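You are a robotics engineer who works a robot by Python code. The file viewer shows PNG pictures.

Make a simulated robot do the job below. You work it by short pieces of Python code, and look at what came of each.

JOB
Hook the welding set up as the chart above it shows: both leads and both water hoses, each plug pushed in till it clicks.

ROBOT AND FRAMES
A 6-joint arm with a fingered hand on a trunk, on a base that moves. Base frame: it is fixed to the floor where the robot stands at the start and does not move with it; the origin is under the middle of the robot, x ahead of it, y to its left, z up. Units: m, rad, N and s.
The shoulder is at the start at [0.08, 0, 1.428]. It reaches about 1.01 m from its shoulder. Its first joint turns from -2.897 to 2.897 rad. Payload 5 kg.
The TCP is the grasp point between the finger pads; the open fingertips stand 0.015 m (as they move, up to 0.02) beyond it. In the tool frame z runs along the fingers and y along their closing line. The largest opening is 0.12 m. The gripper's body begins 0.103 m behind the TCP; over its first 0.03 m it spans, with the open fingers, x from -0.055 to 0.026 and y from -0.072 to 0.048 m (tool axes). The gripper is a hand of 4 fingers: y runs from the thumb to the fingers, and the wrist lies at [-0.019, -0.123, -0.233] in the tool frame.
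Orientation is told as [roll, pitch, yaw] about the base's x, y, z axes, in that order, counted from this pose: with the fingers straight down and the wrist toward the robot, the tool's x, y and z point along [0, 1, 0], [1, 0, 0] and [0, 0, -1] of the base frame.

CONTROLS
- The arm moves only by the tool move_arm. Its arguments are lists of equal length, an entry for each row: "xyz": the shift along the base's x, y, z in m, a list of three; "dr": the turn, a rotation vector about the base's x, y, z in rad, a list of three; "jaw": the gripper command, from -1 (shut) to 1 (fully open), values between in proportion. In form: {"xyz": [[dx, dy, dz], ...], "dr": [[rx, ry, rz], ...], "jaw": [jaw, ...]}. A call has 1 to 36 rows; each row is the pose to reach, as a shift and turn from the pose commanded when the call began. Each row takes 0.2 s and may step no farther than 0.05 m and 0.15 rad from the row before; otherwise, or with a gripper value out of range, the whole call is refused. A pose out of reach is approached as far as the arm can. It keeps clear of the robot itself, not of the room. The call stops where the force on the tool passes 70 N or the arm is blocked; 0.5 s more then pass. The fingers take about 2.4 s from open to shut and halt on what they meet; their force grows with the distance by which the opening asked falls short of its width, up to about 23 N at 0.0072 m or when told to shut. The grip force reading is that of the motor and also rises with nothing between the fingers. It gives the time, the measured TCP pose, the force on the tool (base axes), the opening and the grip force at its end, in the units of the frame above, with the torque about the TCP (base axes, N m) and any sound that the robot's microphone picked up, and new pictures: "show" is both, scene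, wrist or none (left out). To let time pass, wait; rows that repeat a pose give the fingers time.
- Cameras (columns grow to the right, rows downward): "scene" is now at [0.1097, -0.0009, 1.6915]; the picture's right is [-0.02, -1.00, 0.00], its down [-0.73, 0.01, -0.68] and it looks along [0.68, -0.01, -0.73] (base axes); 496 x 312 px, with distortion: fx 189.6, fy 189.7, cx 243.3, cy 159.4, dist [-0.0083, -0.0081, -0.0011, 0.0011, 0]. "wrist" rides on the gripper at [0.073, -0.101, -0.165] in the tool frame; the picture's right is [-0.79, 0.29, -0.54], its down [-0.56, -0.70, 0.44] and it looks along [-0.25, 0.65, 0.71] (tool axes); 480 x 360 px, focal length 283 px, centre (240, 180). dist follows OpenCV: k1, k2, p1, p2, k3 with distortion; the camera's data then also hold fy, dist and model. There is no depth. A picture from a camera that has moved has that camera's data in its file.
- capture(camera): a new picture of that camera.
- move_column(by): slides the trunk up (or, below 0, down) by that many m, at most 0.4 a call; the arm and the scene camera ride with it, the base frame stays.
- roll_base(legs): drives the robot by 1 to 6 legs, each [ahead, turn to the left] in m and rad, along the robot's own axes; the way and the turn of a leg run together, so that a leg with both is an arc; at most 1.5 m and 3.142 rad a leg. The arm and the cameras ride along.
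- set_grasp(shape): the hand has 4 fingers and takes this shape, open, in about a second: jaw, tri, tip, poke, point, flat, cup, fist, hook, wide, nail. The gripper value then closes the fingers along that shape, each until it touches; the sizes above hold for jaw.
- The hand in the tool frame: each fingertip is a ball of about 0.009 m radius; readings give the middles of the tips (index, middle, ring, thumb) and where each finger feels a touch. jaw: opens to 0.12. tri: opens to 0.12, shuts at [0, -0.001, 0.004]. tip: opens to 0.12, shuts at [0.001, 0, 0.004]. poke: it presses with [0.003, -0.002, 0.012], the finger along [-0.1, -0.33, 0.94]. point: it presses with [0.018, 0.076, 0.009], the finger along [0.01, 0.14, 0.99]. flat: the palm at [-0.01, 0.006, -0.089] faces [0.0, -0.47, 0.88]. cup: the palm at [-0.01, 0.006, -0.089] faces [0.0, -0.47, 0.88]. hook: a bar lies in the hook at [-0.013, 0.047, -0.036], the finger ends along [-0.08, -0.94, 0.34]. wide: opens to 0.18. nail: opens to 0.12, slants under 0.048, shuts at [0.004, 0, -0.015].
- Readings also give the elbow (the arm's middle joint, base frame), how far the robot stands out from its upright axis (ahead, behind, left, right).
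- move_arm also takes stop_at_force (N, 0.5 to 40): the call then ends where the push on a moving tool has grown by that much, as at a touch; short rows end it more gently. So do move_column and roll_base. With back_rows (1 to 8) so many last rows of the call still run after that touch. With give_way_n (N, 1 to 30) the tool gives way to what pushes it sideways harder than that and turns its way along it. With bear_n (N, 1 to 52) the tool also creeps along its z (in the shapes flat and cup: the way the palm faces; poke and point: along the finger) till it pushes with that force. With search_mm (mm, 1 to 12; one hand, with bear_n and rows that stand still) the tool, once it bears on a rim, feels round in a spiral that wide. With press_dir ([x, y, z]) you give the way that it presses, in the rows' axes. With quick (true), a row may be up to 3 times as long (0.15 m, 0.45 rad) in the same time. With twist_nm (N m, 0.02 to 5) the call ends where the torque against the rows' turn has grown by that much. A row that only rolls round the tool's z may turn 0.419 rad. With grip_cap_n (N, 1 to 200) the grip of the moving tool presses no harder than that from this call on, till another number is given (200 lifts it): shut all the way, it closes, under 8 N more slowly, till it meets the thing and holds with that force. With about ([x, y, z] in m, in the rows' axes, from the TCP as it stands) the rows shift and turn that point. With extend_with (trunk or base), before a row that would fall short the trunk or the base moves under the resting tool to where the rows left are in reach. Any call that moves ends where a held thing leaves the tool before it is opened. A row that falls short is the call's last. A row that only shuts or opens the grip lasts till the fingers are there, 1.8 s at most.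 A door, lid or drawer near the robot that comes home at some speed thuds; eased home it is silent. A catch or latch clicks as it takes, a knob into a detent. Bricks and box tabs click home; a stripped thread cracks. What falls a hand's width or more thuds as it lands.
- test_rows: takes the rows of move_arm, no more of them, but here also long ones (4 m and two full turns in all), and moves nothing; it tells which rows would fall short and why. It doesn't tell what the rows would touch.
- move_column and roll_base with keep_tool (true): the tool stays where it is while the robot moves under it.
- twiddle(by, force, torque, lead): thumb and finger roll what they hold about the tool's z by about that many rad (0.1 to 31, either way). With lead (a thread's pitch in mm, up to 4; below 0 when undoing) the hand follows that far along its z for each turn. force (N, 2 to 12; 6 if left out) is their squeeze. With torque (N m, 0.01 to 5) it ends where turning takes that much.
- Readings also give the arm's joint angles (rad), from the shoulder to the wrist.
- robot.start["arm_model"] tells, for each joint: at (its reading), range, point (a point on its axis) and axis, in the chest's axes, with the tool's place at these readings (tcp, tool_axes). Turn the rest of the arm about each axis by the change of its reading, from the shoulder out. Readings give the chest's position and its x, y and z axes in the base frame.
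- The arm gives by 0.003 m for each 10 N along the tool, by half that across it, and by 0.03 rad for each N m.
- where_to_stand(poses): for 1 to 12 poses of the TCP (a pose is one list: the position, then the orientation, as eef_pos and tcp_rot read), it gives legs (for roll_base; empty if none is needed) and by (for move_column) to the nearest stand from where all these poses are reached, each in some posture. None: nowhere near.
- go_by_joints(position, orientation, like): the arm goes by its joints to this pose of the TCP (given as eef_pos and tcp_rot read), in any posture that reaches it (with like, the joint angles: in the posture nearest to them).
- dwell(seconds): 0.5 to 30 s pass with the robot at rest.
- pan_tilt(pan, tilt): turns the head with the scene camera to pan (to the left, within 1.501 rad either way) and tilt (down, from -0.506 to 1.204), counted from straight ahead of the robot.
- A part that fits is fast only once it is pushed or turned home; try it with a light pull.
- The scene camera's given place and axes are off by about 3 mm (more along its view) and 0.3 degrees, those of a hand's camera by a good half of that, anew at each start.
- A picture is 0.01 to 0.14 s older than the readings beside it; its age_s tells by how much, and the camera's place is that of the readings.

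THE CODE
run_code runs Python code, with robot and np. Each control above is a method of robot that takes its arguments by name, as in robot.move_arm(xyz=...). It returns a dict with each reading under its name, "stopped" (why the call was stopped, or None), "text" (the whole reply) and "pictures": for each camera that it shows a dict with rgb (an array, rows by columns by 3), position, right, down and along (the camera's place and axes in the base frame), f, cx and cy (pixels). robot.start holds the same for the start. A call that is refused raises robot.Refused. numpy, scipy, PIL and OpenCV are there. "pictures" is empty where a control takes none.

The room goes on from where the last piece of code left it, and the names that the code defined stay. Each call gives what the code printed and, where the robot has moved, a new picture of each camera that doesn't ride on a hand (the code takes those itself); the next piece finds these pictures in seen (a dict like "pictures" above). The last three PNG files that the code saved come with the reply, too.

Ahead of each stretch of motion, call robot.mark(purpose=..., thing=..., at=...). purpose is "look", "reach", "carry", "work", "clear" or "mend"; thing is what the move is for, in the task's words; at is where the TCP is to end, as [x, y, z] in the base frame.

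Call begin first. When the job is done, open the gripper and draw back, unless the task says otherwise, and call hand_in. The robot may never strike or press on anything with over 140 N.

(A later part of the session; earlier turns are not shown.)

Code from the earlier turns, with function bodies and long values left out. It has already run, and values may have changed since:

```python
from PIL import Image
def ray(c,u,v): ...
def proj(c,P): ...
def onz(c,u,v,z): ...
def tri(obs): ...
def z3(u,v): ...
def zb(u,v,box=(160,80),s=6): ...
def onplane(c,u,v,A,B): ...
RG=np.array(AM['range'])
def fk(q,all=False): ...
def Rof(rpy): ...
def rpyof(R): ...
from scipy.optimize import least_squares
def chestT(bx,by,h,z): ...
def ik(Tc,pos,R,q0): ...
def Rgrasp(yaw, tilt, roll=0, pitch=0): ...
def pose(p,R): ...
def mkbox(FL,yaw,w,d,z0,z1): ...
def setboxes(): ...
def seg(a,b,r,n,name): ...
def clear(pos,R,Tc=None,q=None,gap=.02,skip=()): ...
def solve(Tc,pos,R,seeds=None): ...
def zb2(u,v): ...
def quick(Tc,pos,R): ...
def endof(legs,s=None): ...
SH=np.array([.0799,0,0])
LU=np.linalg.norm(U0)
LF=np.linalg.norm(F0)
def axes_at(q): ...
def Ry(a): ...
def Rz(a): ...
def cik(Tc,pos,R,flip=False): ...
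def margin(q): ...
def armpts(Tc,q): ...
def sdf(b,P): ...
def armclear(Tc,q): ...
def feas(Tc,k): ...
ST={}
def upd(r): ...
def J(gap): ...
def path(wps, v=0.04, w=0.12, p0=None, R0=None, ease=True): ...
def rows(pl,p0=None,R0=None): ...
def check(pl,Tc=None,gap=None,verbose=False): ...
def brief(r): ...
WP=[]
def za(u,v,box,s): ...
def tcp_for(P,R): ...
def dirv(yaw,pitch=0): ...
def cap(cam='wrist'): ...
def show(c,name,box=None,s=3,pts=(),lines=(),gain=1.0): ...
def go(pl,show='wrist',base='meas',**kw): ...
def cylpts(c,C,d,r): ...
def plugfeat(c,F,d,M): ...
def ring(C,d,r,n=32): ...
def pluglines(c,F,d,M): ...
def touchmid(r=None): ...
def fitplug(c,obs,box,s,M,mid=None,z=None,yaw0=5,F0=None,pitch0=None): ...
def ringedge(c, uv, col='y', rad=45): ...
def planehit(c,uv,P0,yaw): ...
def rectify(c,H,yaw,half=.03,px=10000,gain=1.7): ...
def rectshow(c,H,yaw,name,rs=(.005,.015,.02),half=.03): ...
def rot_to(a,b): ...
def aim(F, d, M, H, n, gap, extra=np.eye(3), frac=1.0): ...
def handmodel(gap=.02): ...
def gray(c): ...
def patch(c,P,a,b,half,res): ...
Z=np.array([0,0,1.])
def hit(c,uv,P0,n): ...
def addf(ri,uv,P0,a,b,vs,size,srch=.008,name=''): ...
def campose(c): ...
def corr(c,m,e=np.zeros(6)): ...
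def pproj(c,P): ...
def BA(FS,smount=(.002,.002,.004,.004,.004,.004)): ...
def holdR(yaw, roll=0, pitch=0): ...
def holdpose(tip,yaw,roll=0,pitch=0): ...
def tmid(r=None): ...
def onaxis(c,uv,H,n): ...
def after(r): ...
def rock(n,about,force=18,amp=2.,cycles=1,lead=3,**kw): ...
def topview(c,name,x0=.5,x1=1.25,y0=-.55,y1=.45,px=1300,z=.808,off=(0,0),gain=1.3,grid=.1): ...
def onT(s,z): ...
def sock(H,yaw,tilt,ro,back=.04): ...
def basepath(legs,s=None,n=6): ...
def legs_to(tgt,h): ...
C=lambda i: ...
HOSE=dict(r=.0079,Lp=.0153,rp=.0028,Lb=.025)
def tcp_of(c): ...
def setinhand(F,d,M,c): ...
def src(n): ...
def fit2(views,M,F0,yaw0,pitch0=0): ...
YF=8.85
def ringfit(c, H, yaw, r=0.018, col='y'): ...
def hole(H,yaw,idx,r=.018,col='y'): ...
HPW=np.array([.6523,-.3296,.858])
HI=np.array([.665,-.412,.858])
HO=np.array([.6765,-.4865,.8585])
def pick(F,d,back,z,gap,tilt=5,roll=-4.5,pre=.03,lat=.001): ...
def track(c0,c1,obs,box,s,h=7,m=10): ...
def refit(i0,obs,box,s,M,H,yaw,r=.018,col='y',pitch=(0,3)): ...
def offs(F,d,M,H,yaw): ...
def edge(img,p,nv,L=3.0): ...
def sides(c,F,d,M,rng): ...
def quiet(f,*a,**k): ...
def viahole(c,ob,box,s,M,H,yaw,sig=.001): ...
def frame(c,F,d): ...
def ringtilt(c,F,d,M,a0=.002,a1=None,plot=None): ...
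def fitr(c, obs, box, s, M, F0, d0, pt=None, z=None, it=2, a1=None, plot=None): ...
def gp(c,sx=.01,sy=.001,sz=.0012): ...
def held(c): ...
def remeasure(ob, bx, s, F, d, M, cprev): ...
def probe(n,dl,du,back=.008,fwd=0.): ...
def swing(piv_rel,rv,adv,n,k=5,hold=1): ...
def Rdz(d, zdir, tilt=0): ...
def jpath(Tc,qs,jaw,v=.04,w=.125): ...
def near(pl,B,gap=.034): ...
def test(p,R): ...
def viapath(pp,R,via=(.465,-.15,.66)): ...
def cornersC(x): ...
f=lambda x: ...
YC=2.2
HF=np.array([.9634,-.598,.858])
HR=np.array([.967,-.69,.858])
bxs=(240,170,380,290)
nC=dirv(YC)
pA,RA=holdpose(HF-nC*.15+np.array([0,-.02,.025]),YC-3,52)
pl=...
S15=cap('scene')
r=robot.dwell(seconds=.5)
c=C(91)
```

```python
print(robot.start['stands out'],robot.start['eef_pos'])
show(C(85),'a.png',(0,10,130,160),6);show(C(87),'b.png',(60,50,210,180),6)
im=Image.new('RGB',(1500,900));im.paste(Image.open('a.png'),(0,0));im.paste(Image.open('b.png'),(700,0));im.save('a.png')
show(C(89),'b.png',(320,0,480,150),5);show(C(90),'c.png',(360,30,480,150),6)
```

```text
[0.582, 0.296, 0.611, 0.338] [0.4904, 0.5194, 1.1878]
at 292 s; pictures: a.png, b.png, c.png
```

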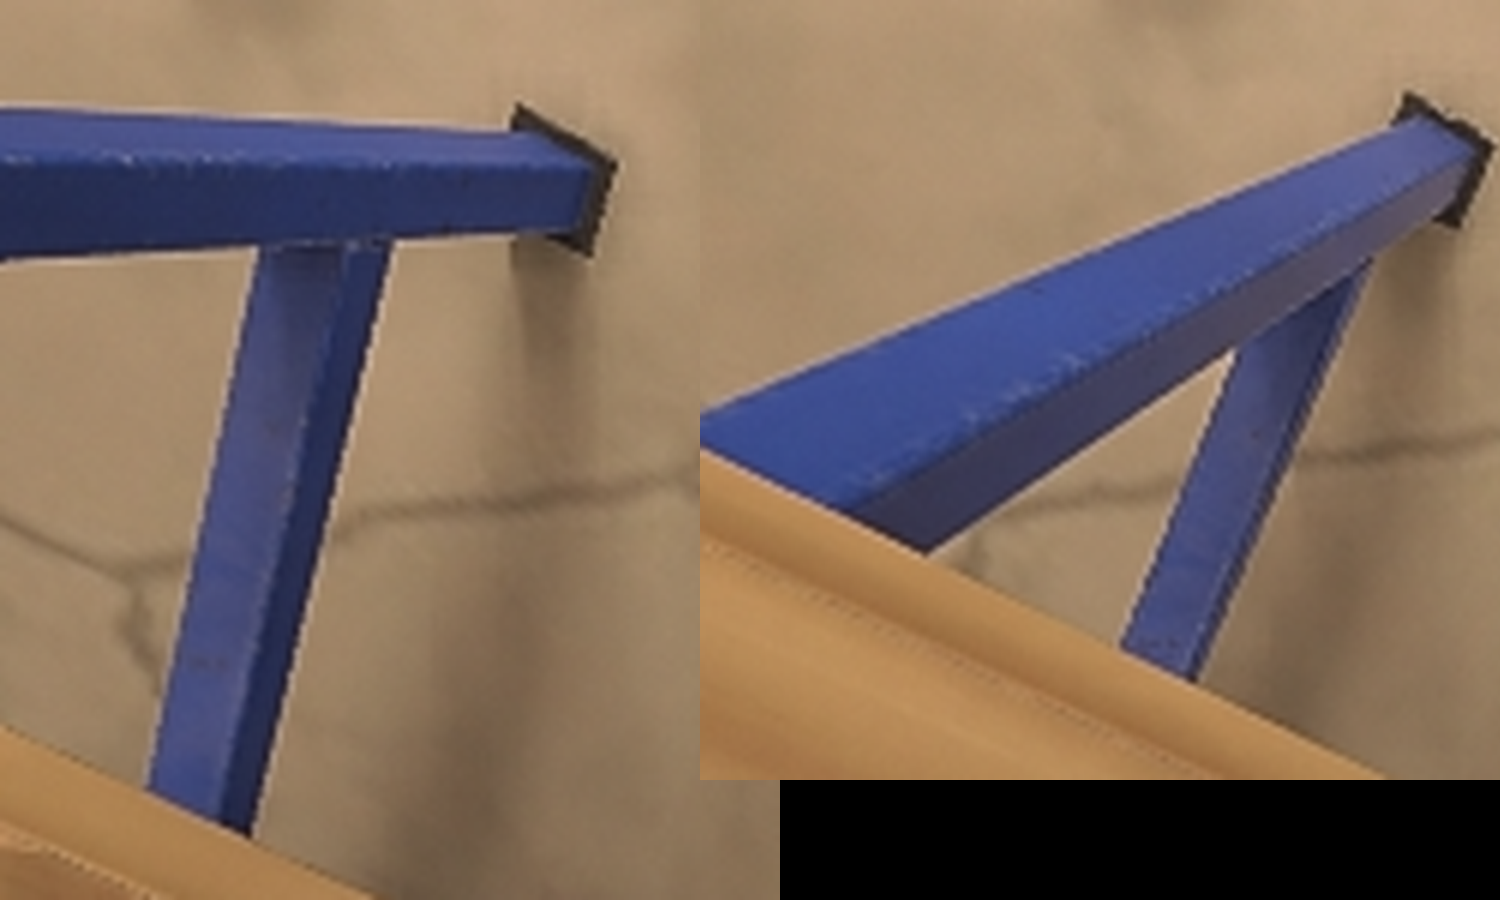

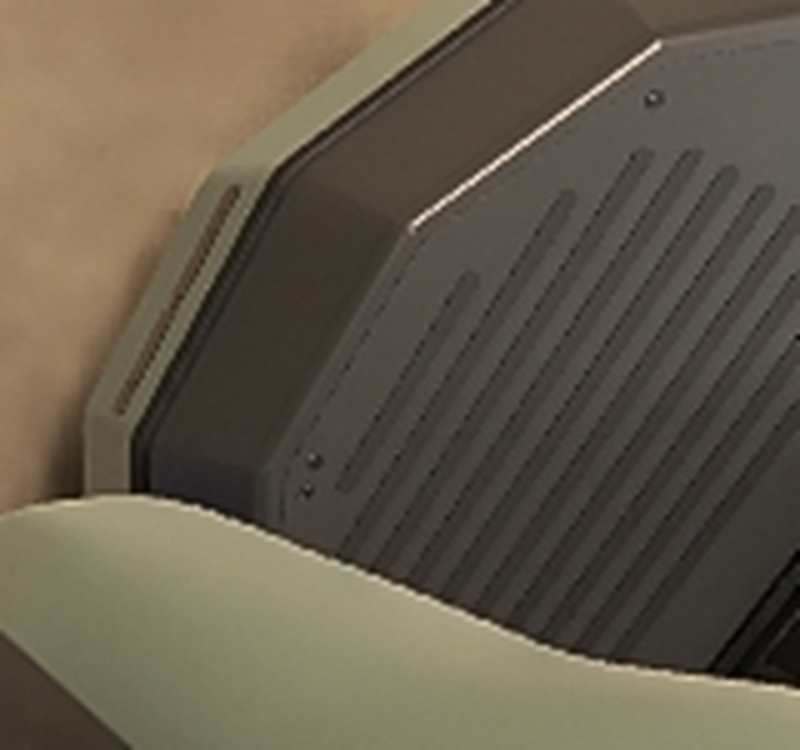

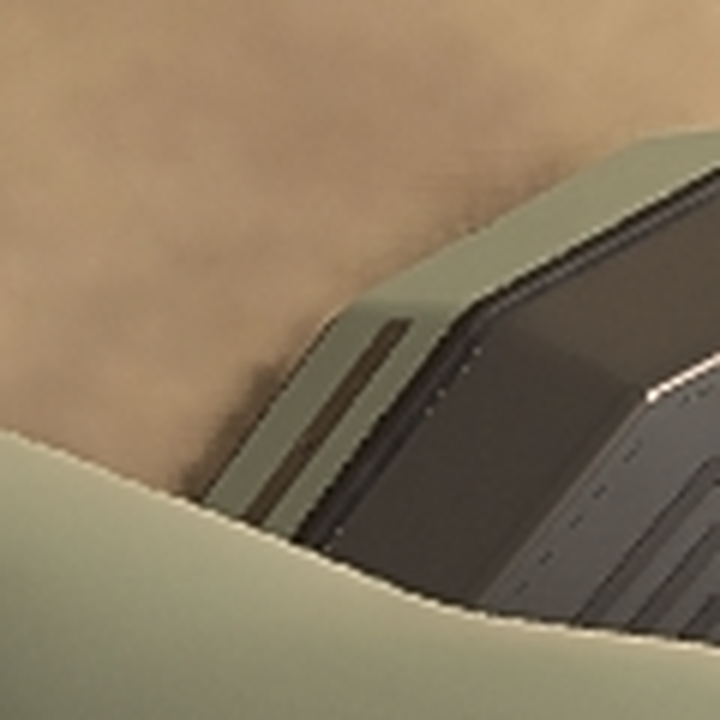

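```python
b85=(0,10);b87=(60,50)
for a,b_ in [((517,102),(707,92)),((617,162),(795,145)),((592,257),(755,227))]:
    print('foot',tri([(C(85),*za(*a,b85,6)),(C(87),*za(*b_,b87,6))]))
# crossbar top edges: two lines (right edge, left edge) as plane intersections
def plane(c,p1,p2,b,s):
    o,d1=ray(c,*za(*p1,b,s));_,d2=ray(c,*za(*p2,b,s));n=np.cross(d1,d2);return n/np.linalg.norm(n),o
for l85,l87 in [(((257,248),(145,788)),((535,350),(420,648))),(((347,245),(218,820)),((657,275),(487,675))),(((393,240),(252,835)),((672,262),(497,680)))]:
    n1,o1=plane(C(85),*l85,b85,6);n2,o2=plane(C(87),*l87,b87,6)
    for x in (.75,.95): print('bar',np.linalg.solve(np.array([n1,n2,[1,0,0]]),[n1@o1,n2@o2,x]),end=' ')
    print()
Tb=chestT(.3516,-.4188,-1.35,0)
for a,b_ in [((412,230),(650,397)),((272,168),(470,302)),((210,175),(335,315))]:
    P,e=tri([(C(89),*za(*a,(320,0),5)),(C(90),*za(*b_,(360,30),6))]);print('base',Tb[:3,:3].T@(P-Tb[:3,3]),e)
for z in (.05,.1,.15):
    print(z,[ (Tb[:3,:3].T@(onz(C(90),*za(*uv,(360,30),6),z)-Tb[:3,3])).round(3)[:2] for uv in [(200,498),(335,315),(640,138),(720,128)]],[ (Tb[:3,:3].T@(onz(C(89),*za(*uv,(320,0),5),z)-Tb[:3,3])).round(3)[:2] for uv in [(85,490),(88,420),(210,175),(430,0)]])
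```

```text
foot (array([ 0.6795, -0.8217,  0.0019]), [0.0001, 0.0001])
foot (array([ 0.6769, -0.7644, -0.0022]), [0.0001, 0.0001])
foot (array([ 0.7352, -0.7623, -0.0128]), [0.0009, 0.0009])
bar [ 0.75   -0.807   0.2141] bar [ 0.95   -0.7859  0.2195] 
bar [ 0.75   -0.7649  0.2215] bar [ 0.95   -0.7479  0.2184] 
bar [ 0.75   -0.767   0.1819] bar [ 0.95   -0.7478  0.1832] 
base [ 0.2322 -0.0628  0.2417] [0.0012, 0.0012]
base [ 0.2943 -0.071   0.182 ] [0.0019, 0.0019]
base [ 0.267  -0.0764  0.006 ] [0.0016, 0.0016]
0.05 [array([0.286, 0.044]), array([ 0.286, -0.066]), array([ 0.21 , -0.204]), array([ 0.179, -0.225])] [array([0.256, 0.127]), array([0.278, 0.085]), array([ 0.281, -0.072]), array([ 0.211, -0.2  ])]
0.1 [array([0.308, 0.048]), array([ 0.308, -0.056]), array([ 0.236, -0.187]), array([ 0.207, -0.208])] [array([0.273, 0.124]), array([0.294, 0.084]), array([ 0.297, -0.065]), array([ 0.23 , -0.187])]
0.15 [array([0.33 , 0.052]), array([ 0.33 , -0.046]), array([ 0.262, -0.17 ]), array([ 0.234, -0.19 ])] [array([0.29 , 0.121]), array([0.309, 0.083]), array([ 0.313, -0.059]), array([ 0.249, -0.174])]
at 292 s; pictures: none, as the robot has not moved
```

```python
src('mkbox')
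def addframe(B):
    B['leg']=mkbox((.685,-.772),5,.04,.04,0,.77);B['bar']=mkbox((.70,-.770),5,.042,.62,.18,.222);B['topbar']=mkbox((.70,-.770),5,.042,.62,.72,.77)
    return B
BOX=addframe(setboxes())
FA=np.array([.836,-.986,.0079]);yA=-39
Rfl=Rgrasp(yA,4,1);pfl=FA-dirv(yA)*.021;pfl[2]=.0136
hosepts=np.array([[.55,-.718],[.545,-.77],[.591,-.823],[.679,-.885],[.78,-.95],[.836,-.986],[.707,-.79]])
res=[]
for bx_ in np.arange(.2,.75,.05):
  for by_ in np.arange(-1.45,-.95,.05):
    dmin=np.linalg.norm(hosepts-[bx_,by_],axis=1).min()
    if dmin<.38: continue
    for h in (-20,0,20,40,60):
        Tc=chestT(bx_,by_,np.radians(h),.73);q=cik(Tc,pfl,Rfl);m1=margin(q)
        if m1<.1: continue
        best=(-9,)
        for cz in (1.25,1.3,1.35,1.4):
            T2=chestT(bx_,by_,np.radians(h),cz);p_,R_=holdpose(HF+nC*.02,YC,40);q2=cik(T2,p_,R_)
            if margin(q2)>best[0]: best=(round(margin(q2),2),cz)
        res.append((round(min(m1,best[0]),2),round(bx_,2),round(by_,2),h,round(dmin,2),round(m1,2),best,q.round(2),clear(pfl,Rfl,Tc,q)[0]))
res.sort(key=lambda x:-x[0])
for x in res[:25]: print(x)
```

```text
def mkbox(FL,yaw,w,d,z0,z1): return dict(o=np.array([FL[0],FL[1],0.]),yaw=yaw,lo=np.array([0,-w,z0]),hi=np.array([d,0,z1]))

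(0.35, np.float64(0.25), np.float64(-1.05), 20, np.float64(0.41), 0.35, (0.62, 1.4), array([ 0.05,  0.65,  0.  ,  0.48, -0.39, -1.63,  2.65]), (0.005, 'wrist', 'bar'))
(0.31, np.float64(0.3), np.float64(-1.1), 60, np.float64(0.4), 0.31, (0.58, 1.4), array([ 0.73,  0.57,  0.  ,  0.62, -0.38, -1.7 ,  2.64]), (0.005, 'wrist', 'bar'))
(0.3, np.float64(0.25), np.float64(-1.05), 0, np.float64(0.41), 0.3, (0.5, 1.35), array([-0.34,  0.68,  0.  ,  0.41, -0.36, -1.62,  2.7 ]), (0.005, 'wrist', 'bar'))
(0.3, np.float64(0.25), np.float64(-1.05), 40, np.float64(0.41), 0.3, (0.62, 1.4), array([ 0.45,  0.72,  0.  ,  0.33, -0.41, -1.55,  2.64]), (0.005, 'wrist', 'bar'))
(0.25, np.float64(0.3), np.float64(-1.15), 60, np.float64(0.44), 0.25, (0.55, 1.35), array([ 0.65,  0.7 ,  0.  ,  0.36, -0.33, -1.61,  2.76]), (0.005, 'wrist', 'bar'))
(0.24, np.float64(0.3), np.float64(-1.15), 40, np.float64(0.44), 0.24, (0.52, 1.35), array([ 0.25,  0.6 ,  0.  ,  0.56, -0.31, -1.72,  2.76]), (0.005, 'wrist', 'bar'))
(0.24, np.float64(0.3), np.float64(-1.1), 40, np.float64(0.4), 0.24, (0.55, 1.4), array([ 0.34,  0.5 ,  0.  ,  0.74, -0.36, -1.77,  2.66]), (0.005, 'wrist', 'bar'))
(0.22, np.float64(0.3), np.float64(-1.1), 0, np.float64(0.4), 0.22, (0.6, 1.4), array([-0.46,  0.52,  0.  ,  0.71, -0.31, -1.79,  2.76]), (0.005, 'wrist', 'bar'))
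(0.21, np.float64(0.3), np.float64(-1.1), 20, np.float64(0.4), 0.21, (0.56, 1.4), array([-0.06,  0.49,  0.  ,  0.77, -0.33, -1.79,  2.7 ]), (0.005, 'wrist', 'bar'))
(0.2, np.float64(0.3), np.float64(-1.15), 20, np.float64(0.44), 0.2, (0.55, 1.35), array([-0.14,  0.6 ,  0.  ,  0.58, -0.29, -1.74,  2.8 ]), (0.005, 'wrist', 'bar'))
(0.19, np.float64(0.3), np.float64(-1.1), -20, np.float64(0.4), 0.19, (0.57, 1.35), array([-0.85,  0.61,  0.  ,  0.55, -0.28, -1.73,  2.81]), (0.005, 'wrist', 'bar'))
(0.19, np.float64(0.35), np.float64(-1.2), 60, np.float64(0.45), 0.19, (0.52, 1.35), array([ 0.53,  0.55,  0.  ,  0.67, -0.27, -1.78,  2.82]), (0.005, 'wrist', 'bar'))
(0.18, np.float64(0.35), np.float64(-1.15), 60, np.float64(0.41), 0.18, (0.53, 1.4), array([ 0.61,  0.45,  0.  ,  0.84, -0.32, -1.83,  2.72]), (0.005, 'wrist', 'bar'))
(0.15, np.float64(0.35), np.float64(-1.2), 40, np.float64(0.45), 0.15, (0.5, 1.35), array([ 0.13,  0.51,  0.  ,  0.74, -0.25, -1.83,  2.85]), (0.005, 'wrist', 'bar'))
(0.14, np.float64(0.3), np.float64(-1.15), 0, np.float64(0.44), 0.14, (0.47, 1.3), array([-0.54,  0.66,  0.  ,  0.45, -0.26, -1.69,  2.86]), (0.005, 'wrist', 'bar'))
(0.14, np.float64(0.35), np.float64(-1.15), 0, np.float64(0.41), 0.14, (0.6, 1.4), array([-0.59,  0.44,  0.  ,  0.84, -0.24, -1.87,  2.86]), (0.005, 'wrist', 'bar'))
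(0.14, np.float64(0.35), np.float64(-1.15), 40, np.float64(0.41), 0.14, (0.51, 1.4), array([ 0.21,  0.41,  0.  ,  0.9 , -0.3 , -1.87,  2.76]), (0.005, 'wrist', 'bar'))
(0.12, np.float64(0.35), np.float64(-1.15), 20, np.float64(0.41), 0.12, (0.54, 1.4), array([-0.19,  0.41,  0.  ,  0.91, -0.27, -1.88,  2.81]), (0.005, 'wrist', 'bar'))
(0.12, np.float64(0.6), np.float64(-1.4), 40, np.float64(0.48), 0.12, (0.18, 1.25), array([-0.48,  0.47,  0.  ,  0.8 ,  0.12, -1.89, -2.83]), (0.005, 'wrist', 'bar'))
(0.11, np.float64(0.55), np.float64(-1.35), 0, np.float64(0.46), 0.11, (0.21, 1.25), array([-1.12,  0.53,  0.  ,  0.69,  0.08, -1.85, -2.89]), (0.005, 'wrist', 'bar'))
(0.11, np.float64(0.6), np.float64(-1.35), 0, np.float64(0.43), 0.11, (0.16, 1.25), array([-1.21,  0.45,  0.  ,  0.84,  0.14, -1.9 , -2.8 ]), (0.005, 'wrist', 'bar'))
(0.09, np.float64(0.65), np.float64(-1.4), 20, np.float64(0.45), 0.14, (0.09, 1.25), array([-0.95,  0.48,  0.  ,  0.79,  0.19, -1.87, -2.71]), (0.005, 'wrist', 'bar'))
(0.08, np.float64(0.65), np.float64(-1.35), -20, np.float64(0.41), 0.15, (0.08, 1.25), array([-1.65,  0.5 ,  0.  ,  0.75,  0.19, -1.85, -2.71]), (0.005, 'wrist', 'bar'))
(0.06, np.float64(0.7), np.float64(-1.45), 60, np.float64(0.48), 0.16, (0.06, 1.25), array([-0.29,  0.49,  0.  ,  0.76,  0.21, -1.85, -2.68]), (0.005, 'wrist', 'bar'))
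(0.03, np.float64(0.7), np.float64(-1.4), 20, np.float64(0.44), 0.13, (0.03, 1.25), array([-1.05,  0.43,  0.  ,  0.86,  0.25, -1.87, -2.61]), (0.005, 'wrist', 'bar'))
at 292 s; pictures: none, as the robot has not moved
```

```python
robot.mark(purpose='mend',thing='blue hose, fallen to the floor',at=[.82,-.973,.014])
r=robot.roll_base(legs=[[-.15,0]]);after(r)
r=robot.pan_tilt(pan=-.05,tilt=.85);after(r);S16=r['pictures']['scene'];show(S16,'a.png',None,3)
print(r['robot x, y, heading'])
```

```text
stopped in leg 1: the held thing left the tool; the commanded pose is now the measured one
{'stopped': 'stopped in leg 1: the held thing left the tool; the commanded pose is now the measured one', 'time': 293.3, 'eef_pos': [0.7347, -1.0438, 0.8844], 'force': [-0.6, -0.4, 0.2], 'torque': [-0.01, 0.01, -0.01], 'finger_gap': 0.0001, 'grasp_force': 23.3, 'stopped in leg 1': 'the held thing left the tool; the commanded pose is now the measured one'}
tips [0.0093, 0.0052, 0.0041] [-0.0013, -0.0027, 0.0017] q [-0.171, 0.475, 0.0, 1.082, 0.393, -1.328, 1.85]

{'stopped': None, 'time': 295.0, 'eef_pos': [0.7348, -1.0443, 0.884], 'force': [0.1, 0.7, -0.6], 'torque': [0.05, 0.01, 0.02], 'finger_gap': 0.0001, 'grasp_force': 22.9}
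tips [0.0093, 0.0052, 0.0041] [-0.0013, -0.0027, 0.0017] q [-0.171, 0.475, 0.0, 1.082, 0.393, -1.328, 1.85]
[0.3515, -0.4186, -1.35]
at 295 s; pictures: scene, a.png
```

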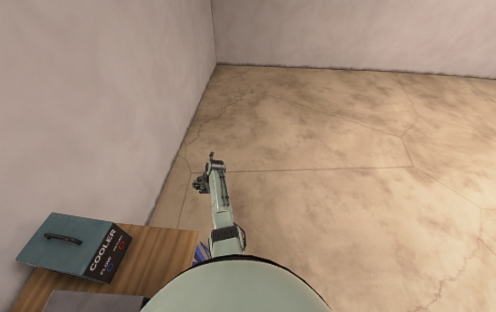

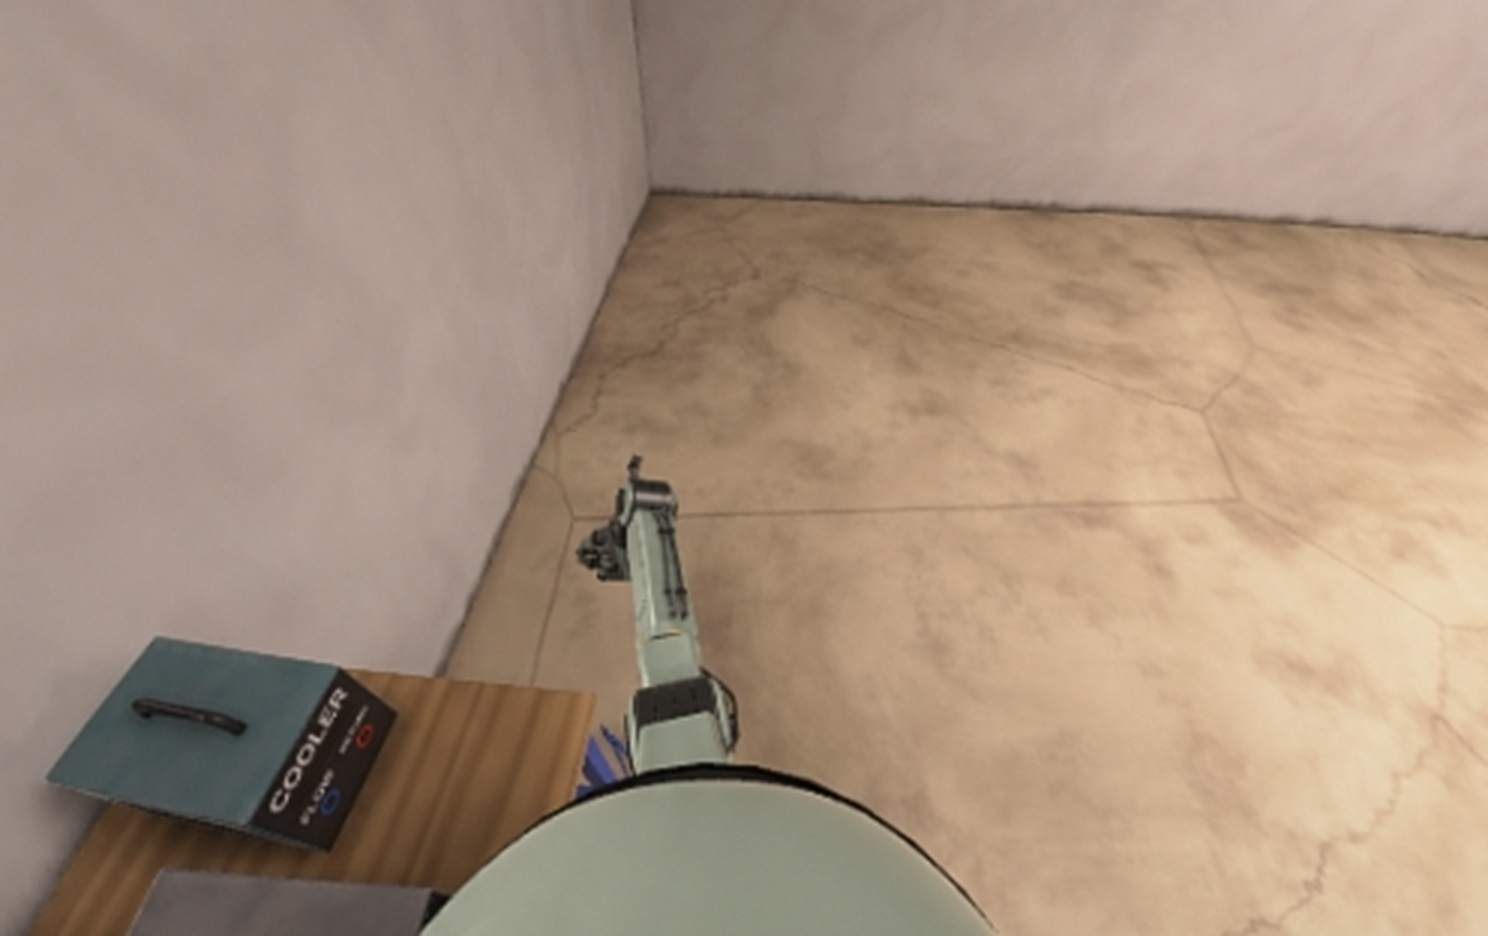

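```python
def simlegs(x,y,h,legs,n=20):
    out=[(x,y,h)]
    for a,t in legs:
        for i in range(n):
            x+=a/n*np.cos(h+t/n/2);y+=a/n*np.sin(h+t/n/2);h+=t/n;out.append((x,y,h))
    return np.array(out)
Tf=chestT(.275,-1.07,np.radians(18),.725)
Rfl=Rgrasp(-45,2,2.5);qf=cik(Tf,pfl,Rfl);print(qf.round(2),margin(qf),clear(pfl,Rfl,Tf,qf))
qr=qf+np.array([.32,.05,0,.25,0,0.03,-.15]);Tr=Tf@fk(qr);print('ready',Tr[:3,3],clear(Tr[:3,3],Tr[:3,:3],Tf,qr))
for cz in (1.48,1.3,1.1,.9):
    T_=Tf.copy();T_[2,3]=cz;t_=T_@fk(qr);print(cz,clear(t_[:3,3],t_[:3,:3],T_,qr))
q0=np.array(ST['r']['joint angles']);pl=jpath(ST['Tc'],[q0,qr],J(.03));check(pl)
x0=ST['r']['robot x, y, heading']
def mk(v): return [[-.15,0],[0,v[0]],[v[1],0],[.25*v[2],v[2]],[.06,0]]
s_=least_squares(lambda v:simlegs(*x0,mk(v))[-1]-[.275,-1.07,np.radians(18)],[-.9,.55,2.5]);legs=mk(s_.x);tr=simlegs(*x0,legs);print(np.round(legs,3),tr[-1])
print('min dist to hose after backing',np.linalg.norm(tr[20:,None,:2]-hosepts[None],axis=2).min(1)[::8].round(2))
print(min(clear((chestT(*t,1.487)@fk(qr))[:3,3],(chestT(*t,1.487)@fk(qr))[:3,:3],chestT(*t,1.487),qr)[0] for t in tr[::4]))
print(robot.test_rows(**rows(pl))['text'])
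```

```text
[ 0.    0.56  0.    0.68 -0.29 -1.76  2.7 ] 0.24385307052827643 [(0.022, 'wrist', 'bar'), (0.049, 'fore', 'leg')]
ready [ 0.9464 -1.1181  0.1065] [(0.177, 'fore', 'leg'), (0.233, 'fore', 'bar')]
1.48 [(0.276, 'fore', 'cool'), (0.283, 'curl', 'table')]
1.3 [(0.209, 'fore', 'table'), (0.247, 'fore', 'topbar')]
1.1 [(0.146, 'fore', 'table'), (0.176, 'fore', 'topbar')]
0.9 [(0.177, 'fore', 'leg'), (0.194, 'upper', 'table')]
rows 15 joint margin 0.27 at 14 clear (0.177, 'curl', 'table') at 0 max dq 0.05 end q [ 0.32  0.61  0.    0.93 -0.29 -1.73  2.55]
[[-0.15   0.   ]
 [ 0.    -0.946]
 [ 0.551  0.   ]
 [ 0.652  2.61 ]
 [ 0.06   0.   ]] [ 0.275  -1.07    0.3142]
min dist to hose after backing [0.5  0.5  0.5  0.47 0.49 0.6  0.66 0.56 0.45 0.42 0.4 ]
(0.279, 'fore', 'cool')
every row is in reach
fingertips at the last pose, as now bent (base frame): [[0.232, -1.083, 0.867], [0.251, -1.072, 0.865], [0.271, -1.043, 0.941], [0.245, -1.083, 0.87]]
at 295 s; pictures: scene
```

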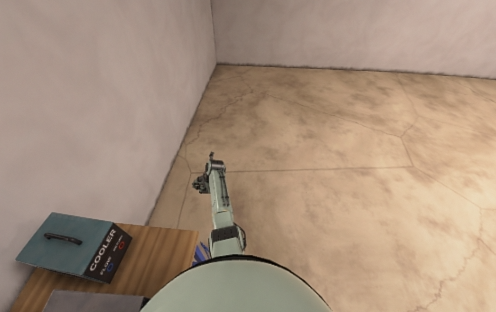

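```python
robot.mark(purpose='mend',thing='blue hose, fallen to the floor',at=[.82,-.973,.014])
pl=[(p_,R_,float(min(J(.03),-1+(i+1)*.15))) for i,(p_,R_,_) in enumerate(pl)]
r=go(pl,show='none')
if not r['stopped']:
    r=robot.roll_base(legs=[[float(a),float(b)] for a,b in legs[:4]]);after(r);print(r['robot x, y, heading'])
    show(r['pictures']['scene'],'a.png',None,2.5,pts=hosepts3 if 'hosepts3' in globals() else [np.r_[h,0] for h in hosepts])
```

```text
{'stopped': None, 'time': 298.5, 'eef_pos': [0.2414, -1.0801, 0.8704], 'force': [0.8, 0.0, -0.4], 'torque': [0.02, 0.0, 0.0], 'finger_gap': 0.0304, 'grasp_force': 0.0, "joints allow a turn about the tool's z of": [0.524, -5.236]}
tips [0.0109, 0.0235, 0.0046] [0.0, -0.0256, 0.0028] q [0.319, 0.607, 0.0, 0.934, -0.295, -1.742, 2.555]
err [-0.0013  0.0003  0.0007] [ 0.1292  0.0753 -0.0905]

{'stopped': None, 'time': 313.1, 'eef_pos': [0.8848, -1.1324, 0.8702], 'force': [-0.5, 0.1, -1.3], 'torque': [0.01, 0.02, -0.01], 'finger_gap': 0.0304, 'grasp_force': 0.1, 'cut short': 'leg 4'}
tips [0.0109, 0.0235, 0.0046] [0.0, -0.0256, 0.0028] q [0.318, 0.606, 0.0, 0.932, -0.297, -1.742, 2.557]
[0.213, -1.088, 0.317]
at 313 s; pictures: scene, a.png
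```

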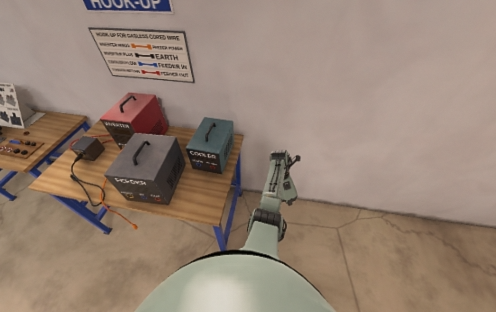

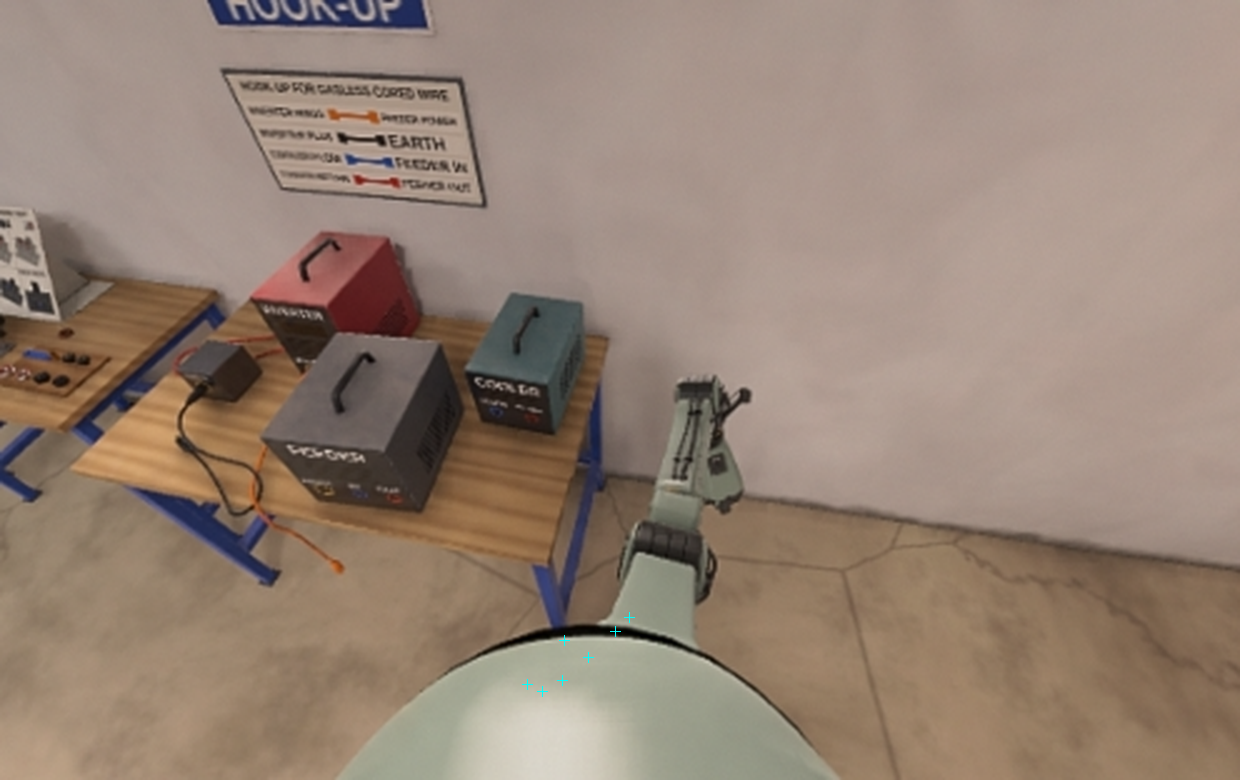

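```python
S17=seen['scene']
r=robot.move_column(by=-.4);after(r)
if not r['stopped']:
    r=robot.move_column(by=-.355);after(r)
print(r['chest position'],r['trunk travel left (down, up)'])
S18=cap('scene');show(S18,'a.png',None,2.5,pts=[np.r_[h,0] for h in hosepts])
cap('wrist');show(C(len(WP)-1),'b.png',None,2.5,pts=[np.r_[h,0] for h in hosepts])
```

```text
{'stopped': None, 'time': 318.4, 'eef_pos': [0.8861, -1.1329, 0.4701], 'force': [0.4, 0.3, -0.3], 'torque': [0.01, -0.01, 0.01], 'finger_gap': 0.0304, 'grasp_force': 0.1}
tips [0.0109, 0.0235, 0.0046] [0.0, -0.0256, 0.0028] q [0.318, 0.607, 0.0, 0.934, -0.295, -1.744, 2.555]

{'stopped': None, 'time': 323.2, 'eef_pos': [0.8845, -1.1318, 0.1158], 'force': [-0.2, 0.4, 0.7], 'torque': [-0.02, 0.02, 0.05], 'finger_gap': 0.0304, 'grasp_force': 0.1}
tips [0.0109, 0.0235, 0.0046] [0.0, -0.0256, 0.0028] q [0.318, 0.606, 0.0, 0.937, -0.295, -1.745, 2.555]
[0.2137, -1.0843, 0.7315] [-0.011, 0.829]
WP 92
at 323 s; pictures: scene, a.png, b.png
```

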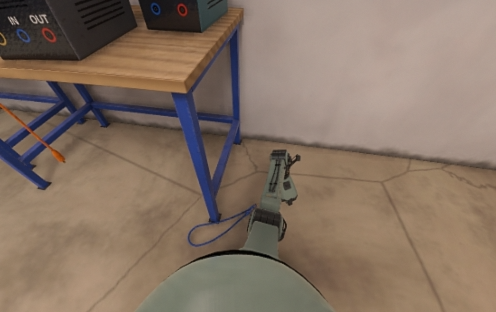

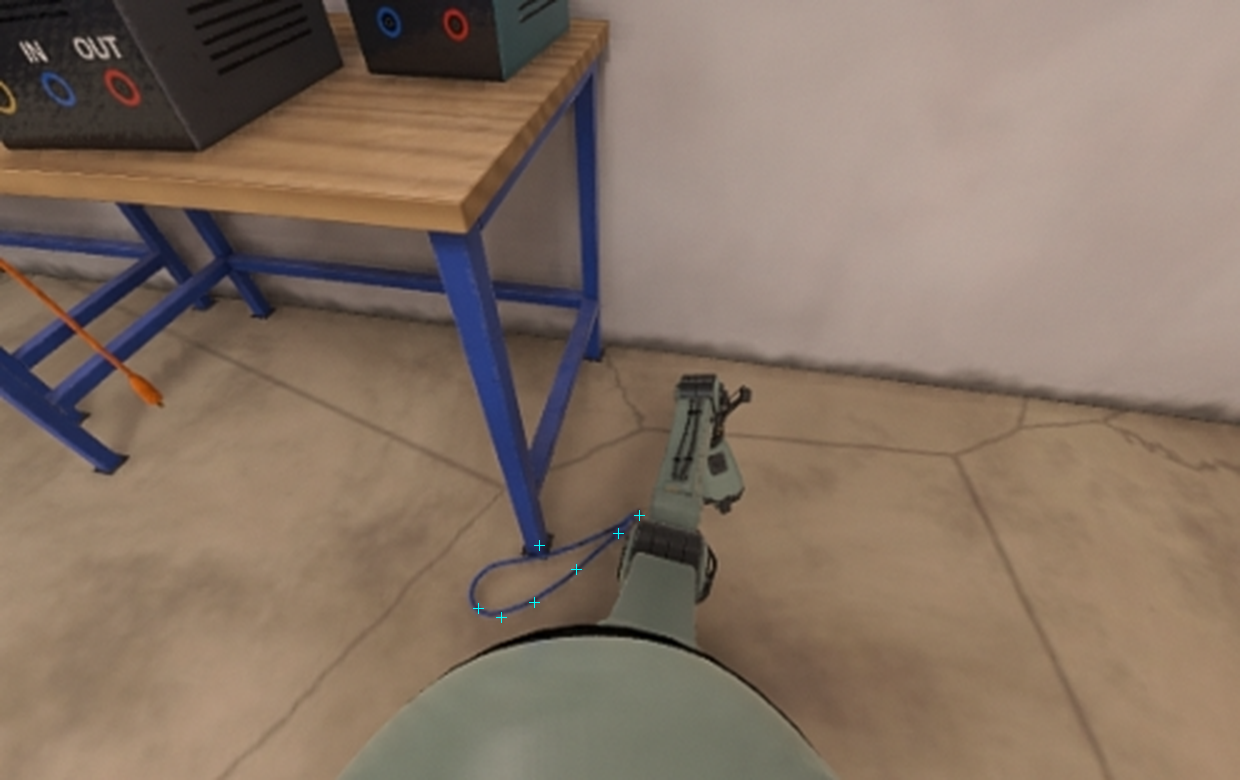

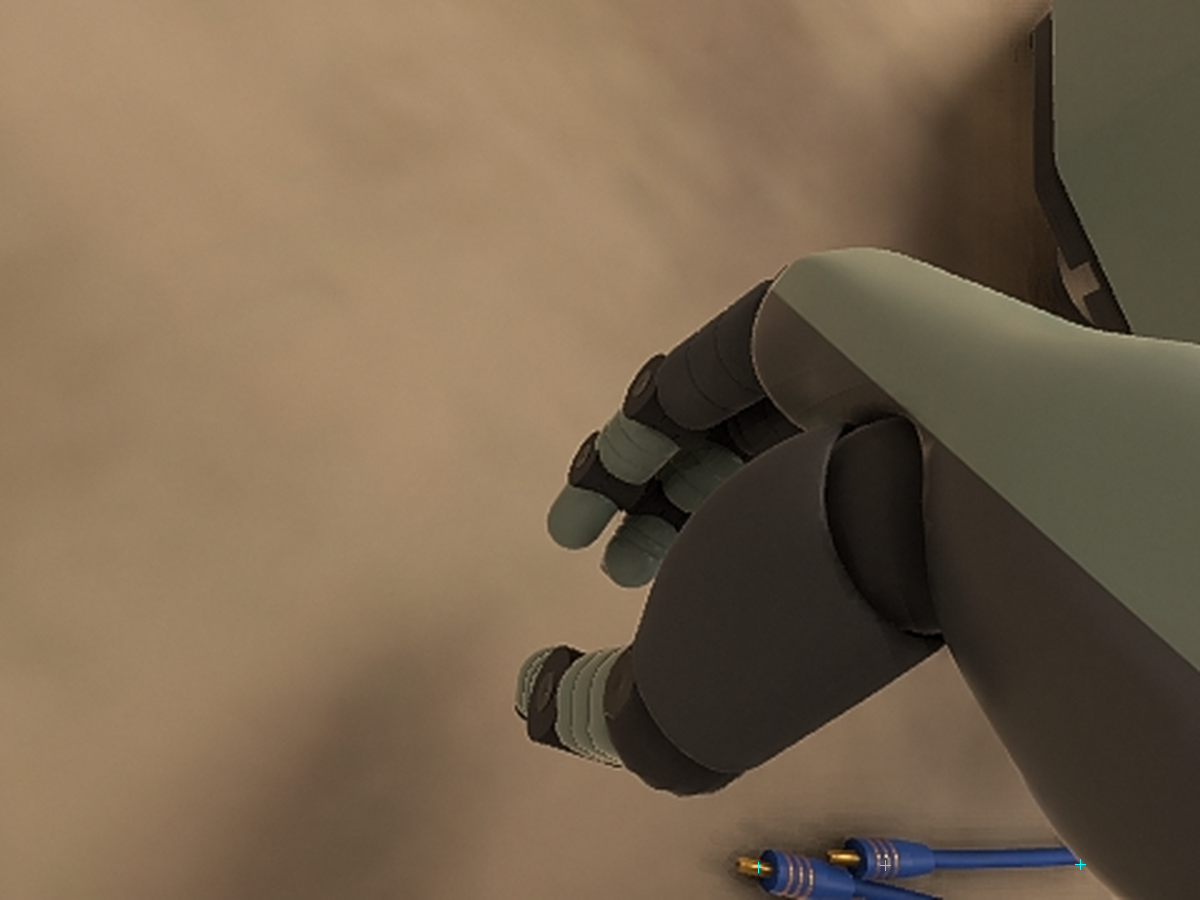

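```python
ims=[cap('scene') for _ in range(5)];S18=dict(ims[0]);S18['rgb']=np.mean([i['rgb'] for i in ims],0).astype(np.uint8)
c=C(92);bxf=(285,322,395,360);show(c,'a.png',bxf,13,gain=1.3)
show(S18,'b.png',(0,0,210,70),7,gain=1.3,pts=[HF,HR,HI,HO,HPW])
```

```text
at 323 s; pictures: a.png, b.png
```

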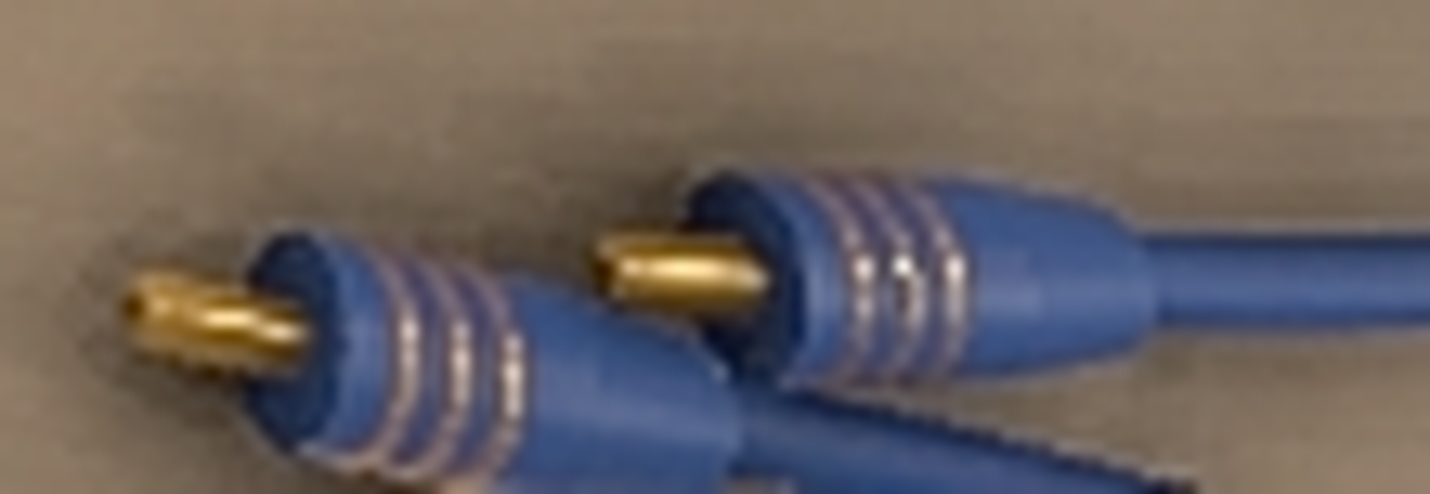

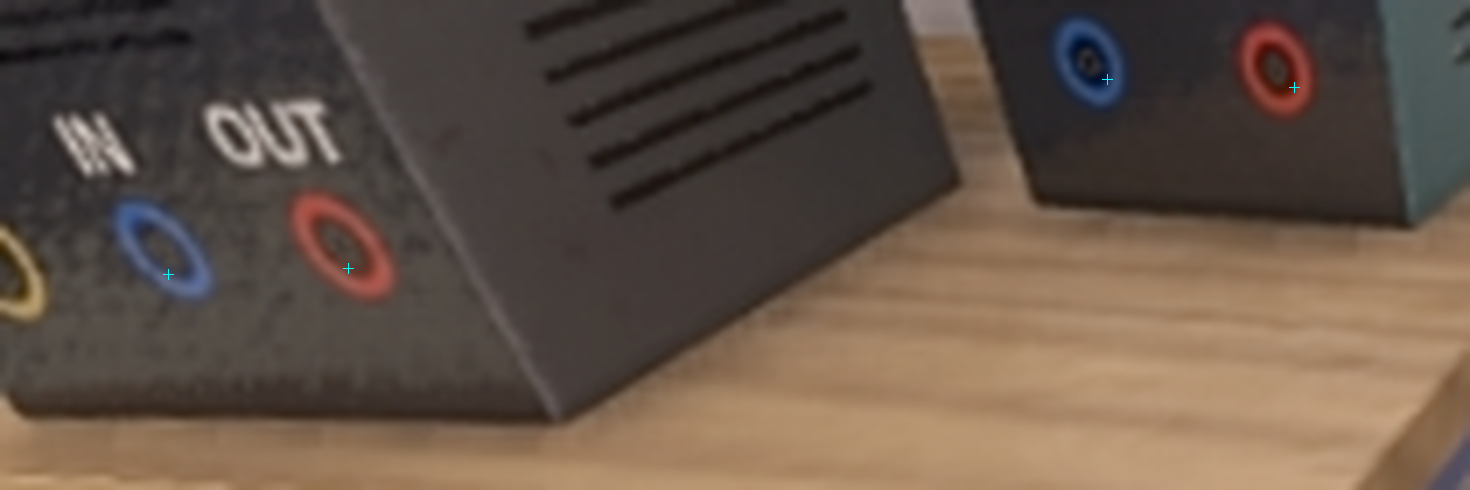

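```python
b18=(0,0)
def facept(c,uv,H,yaw):
    o,d=ray(c,*uv);n=dirv(yaw);return o+d*((H-o)@n)/(d@n)
for nm,H,yaw,pts in [('feed',HI,YF,dict(IN=(165,249),OUT=(343,245),bl=(20,417),bm=(280,418),br=(560,420))),('cool',HF,YC,dict(FL=(1089,62),RE=(1276,68),bl=(1036,203),br=(1412,226)))]:
    print(nm,{k:facept(S18,za(*v,b18,7),H,yaw).round(4) for k,v in pts.items()})
obA=dict(tip=(130,305),fu=(300,228),ru=(545,272));obB=dict(tip=(605,262),fu=(735,168),ru=(965,174),rl=(1000,382))
FA,dA=fitplug(c,obA,bxf,13,HOSE,z=.0079,yaw0=-45)
FB,dB=fitplug(c,obB,bxf,13,HOSE,z=.0079,yaw0=-33)
lf=np.cross(Z,dA)
for nm,P in [('Btip',FB+dB*.0146),('Bfront',FB),('Brear',FB-dB*.041),('Ahose1',onz(c,*za(900,452,bxf,13),.0045)),('Ahose2',onz(c,*za(1000,480,bxf,13),.0045)),('Bhose',onz(c,*za(1420,275,bxf,13),.0045))]: print(nm,'back %.4f left %.4f'%(-(P-FA)@dA,(P-FA)@lf))
show(c,'a.png',bxf,13,gain=1.3,lines=pluglines(c,FA,dA,HOSE)+pluglines(c,FB,dB,HOSE))
```

```text
feed {'IN': array([ 0.6658, -0.4174,  0.8659]), 'OUT': array([ 0.6771, -0.4898,  0.8656]), 'bl': array([ 0.6469, -0.2955,  0.8099]), 'bm': array([ 0.6658, -0.4168,  0.8089]), 'br': array([ 0.6839, -0.5336,  0.8098])}
cool {'FL': array([ 0.9631, -0.5911,  0.8642]), 'RE': array([ 0.9667, -0.6827,  0.8647]), 'bl': array([ 0.9612, -0.5412,  0.8072]), 'br': array([ 0.9687, -0.7363,  0.8074])}
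F [ 0.8354 -0.987   0.0079] yaw -41.2 pitch 0.3 sd [0.0004 0.0004 0.0005 0.9604 0.889 ] res [ 0.3  0.1 -1.  -0.4  0.7  0.2 -0.   0.3]
F [ 0.7953 -0.9667  0.0079] yaw -34.5 pitch 0.6 sd [0.0004 0.0004 0.0005 0.785  0.8152] res [-0.6  0.4 -0.2 -0.5  0.7  0.1  0.2 -0.  -0.1  0.6]
Btip back 0.0291 left -0.0094
Bfront back 0.0436 left -0.0111
Brear back 0.0843 left -0.0159
Ahose1 back 0.0633 left 0.0010
Ahose2 back 0.0738 left 0.0018
Bhose back 0.1194 left -0.0209
at 323 s; pictures: a.png
```

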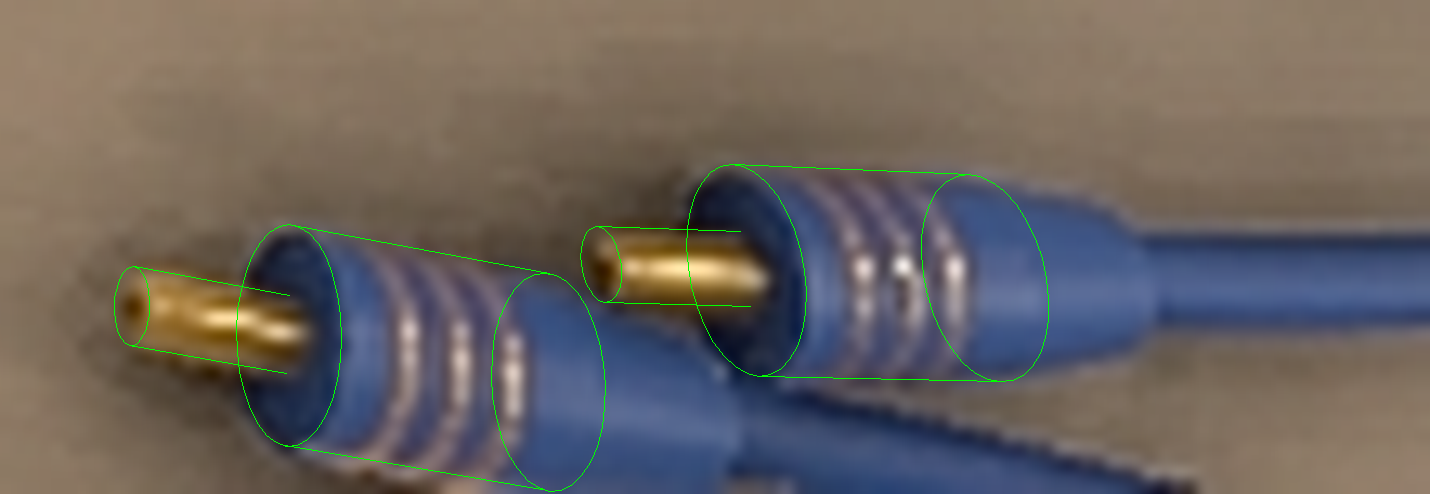

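```python
r=robot.roll_base(legs=[[.062,0]]);after(r);print(r['robot x, y, heading'],r['chest position'])
Rfl=Rgrasp(-43,4,1.5);pfl=FA-dA*.021-Rfl@np.array([0,-.001,.004]);pfl[2]=.0146
pl=path([(pfl+np.array([.01,-.025,.06]),Rfl,J(.03)),(pfl+Z*.028,Rfl,J(.03))],v=.035);check(pl)
for dd in (0,-.02):
    q=cik(ST['Tc'],pfl+dA*dd,Rfl);print(q.round(2),margin(q),clear(pfl+dA*dd,Rfl,ST['Tc'],q))
t=robot.test_rows(**rows(pl+[(pfl,Rfl,J(.03))]));print(t['text'])
if 'every row' in t['text']:
    robot.mark(purpose='mend',thing='blue hose plug on the floor',at=[float(x) for x in pfl])
    r=go(pl);print(r['chest position'])
    c=C(len(WP)-1);show(c,'a.png',(170,190,330,330),7,gain=1.3,lines=pluglines(c,FA,dA,HOSE)+pluglines(c,FB,dB,HOSE))
    S19=cap('scene');show(S19,'b.png',(170,120,310,250),7,gain=1.2)
```

```text
{'stopped': None, 'time': 324.6, 'eef_pos': [0.9433, -1.1137, 0.1145], 'force': [-0.7, 0.1, 0.3], 'torque': [-0.01, -0.03, 0.0], 'finger_gap': 0.0304, 'grasp_force': 0.1}
tips [0.0109, 0.0235, 0.0046] [0.0, -0.0256, 0.0028] q [0.318, 0.606, 0.0, 0.934, -0.295, -1.744, 2.555]
[0.2697, -1.0641, 0.309] [0.2719, -1.066, 0.7324]
rows 8 joint margin 0.06 at 4 clear (0.026, 'wrist', 'bar') at 7 max dq 0.08 end q [-0.01  0.51  0.    0.82 -0.34 -1.85  2.67]
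[-0.01  0.57  0.    0.62 -0.33 -1.72  2.71] 0.28564765644115764 [(0.012, 'wrist', 'bar'), (0.04, 'fore', 'leg')]
[-0.04  0.52  0.    0.71 -0.32 -1.77  2.73] 0.2400702174905458 [(-0.001, 'wrist', 'bar'), (0.027, 'fore', 'leg')]
every row is in reach
fingertips at the last pose, as now bent (base frame): [[0.81, -0.999, 0.011], [0.794, -0.984, 0.009], [0.795, -0.943, 0.079], [0.835, -0.956, 0.013]]
{'stopped': None, 'time': 326.6, 'eef_pos': [0.8164, -0.9724, 0.0438], 'force': [0.2, 0.0, -1.0], 'torque': [0.0, 0.04, -0.04], 'finger_gap': 0.0304, 'grasp_force': 0.1, "joints allow a turn about the tool's z of": [0.349, -0.698]}
tips [0.0109, 0.0235, 0.0046] [0.0, -0.0256, 0.0028] q [-0.012, 0.503, 0.0, 0.838, -0.344, -1.859, 2.662]
err [-0.0023  0.0014  0.0012] [ 0.069  -0.0789  0.0735]
WP 93
[0.2719, -1.066, 0.7324]
at 327 s; pictures: scene, w.png, a.png, b.png
```

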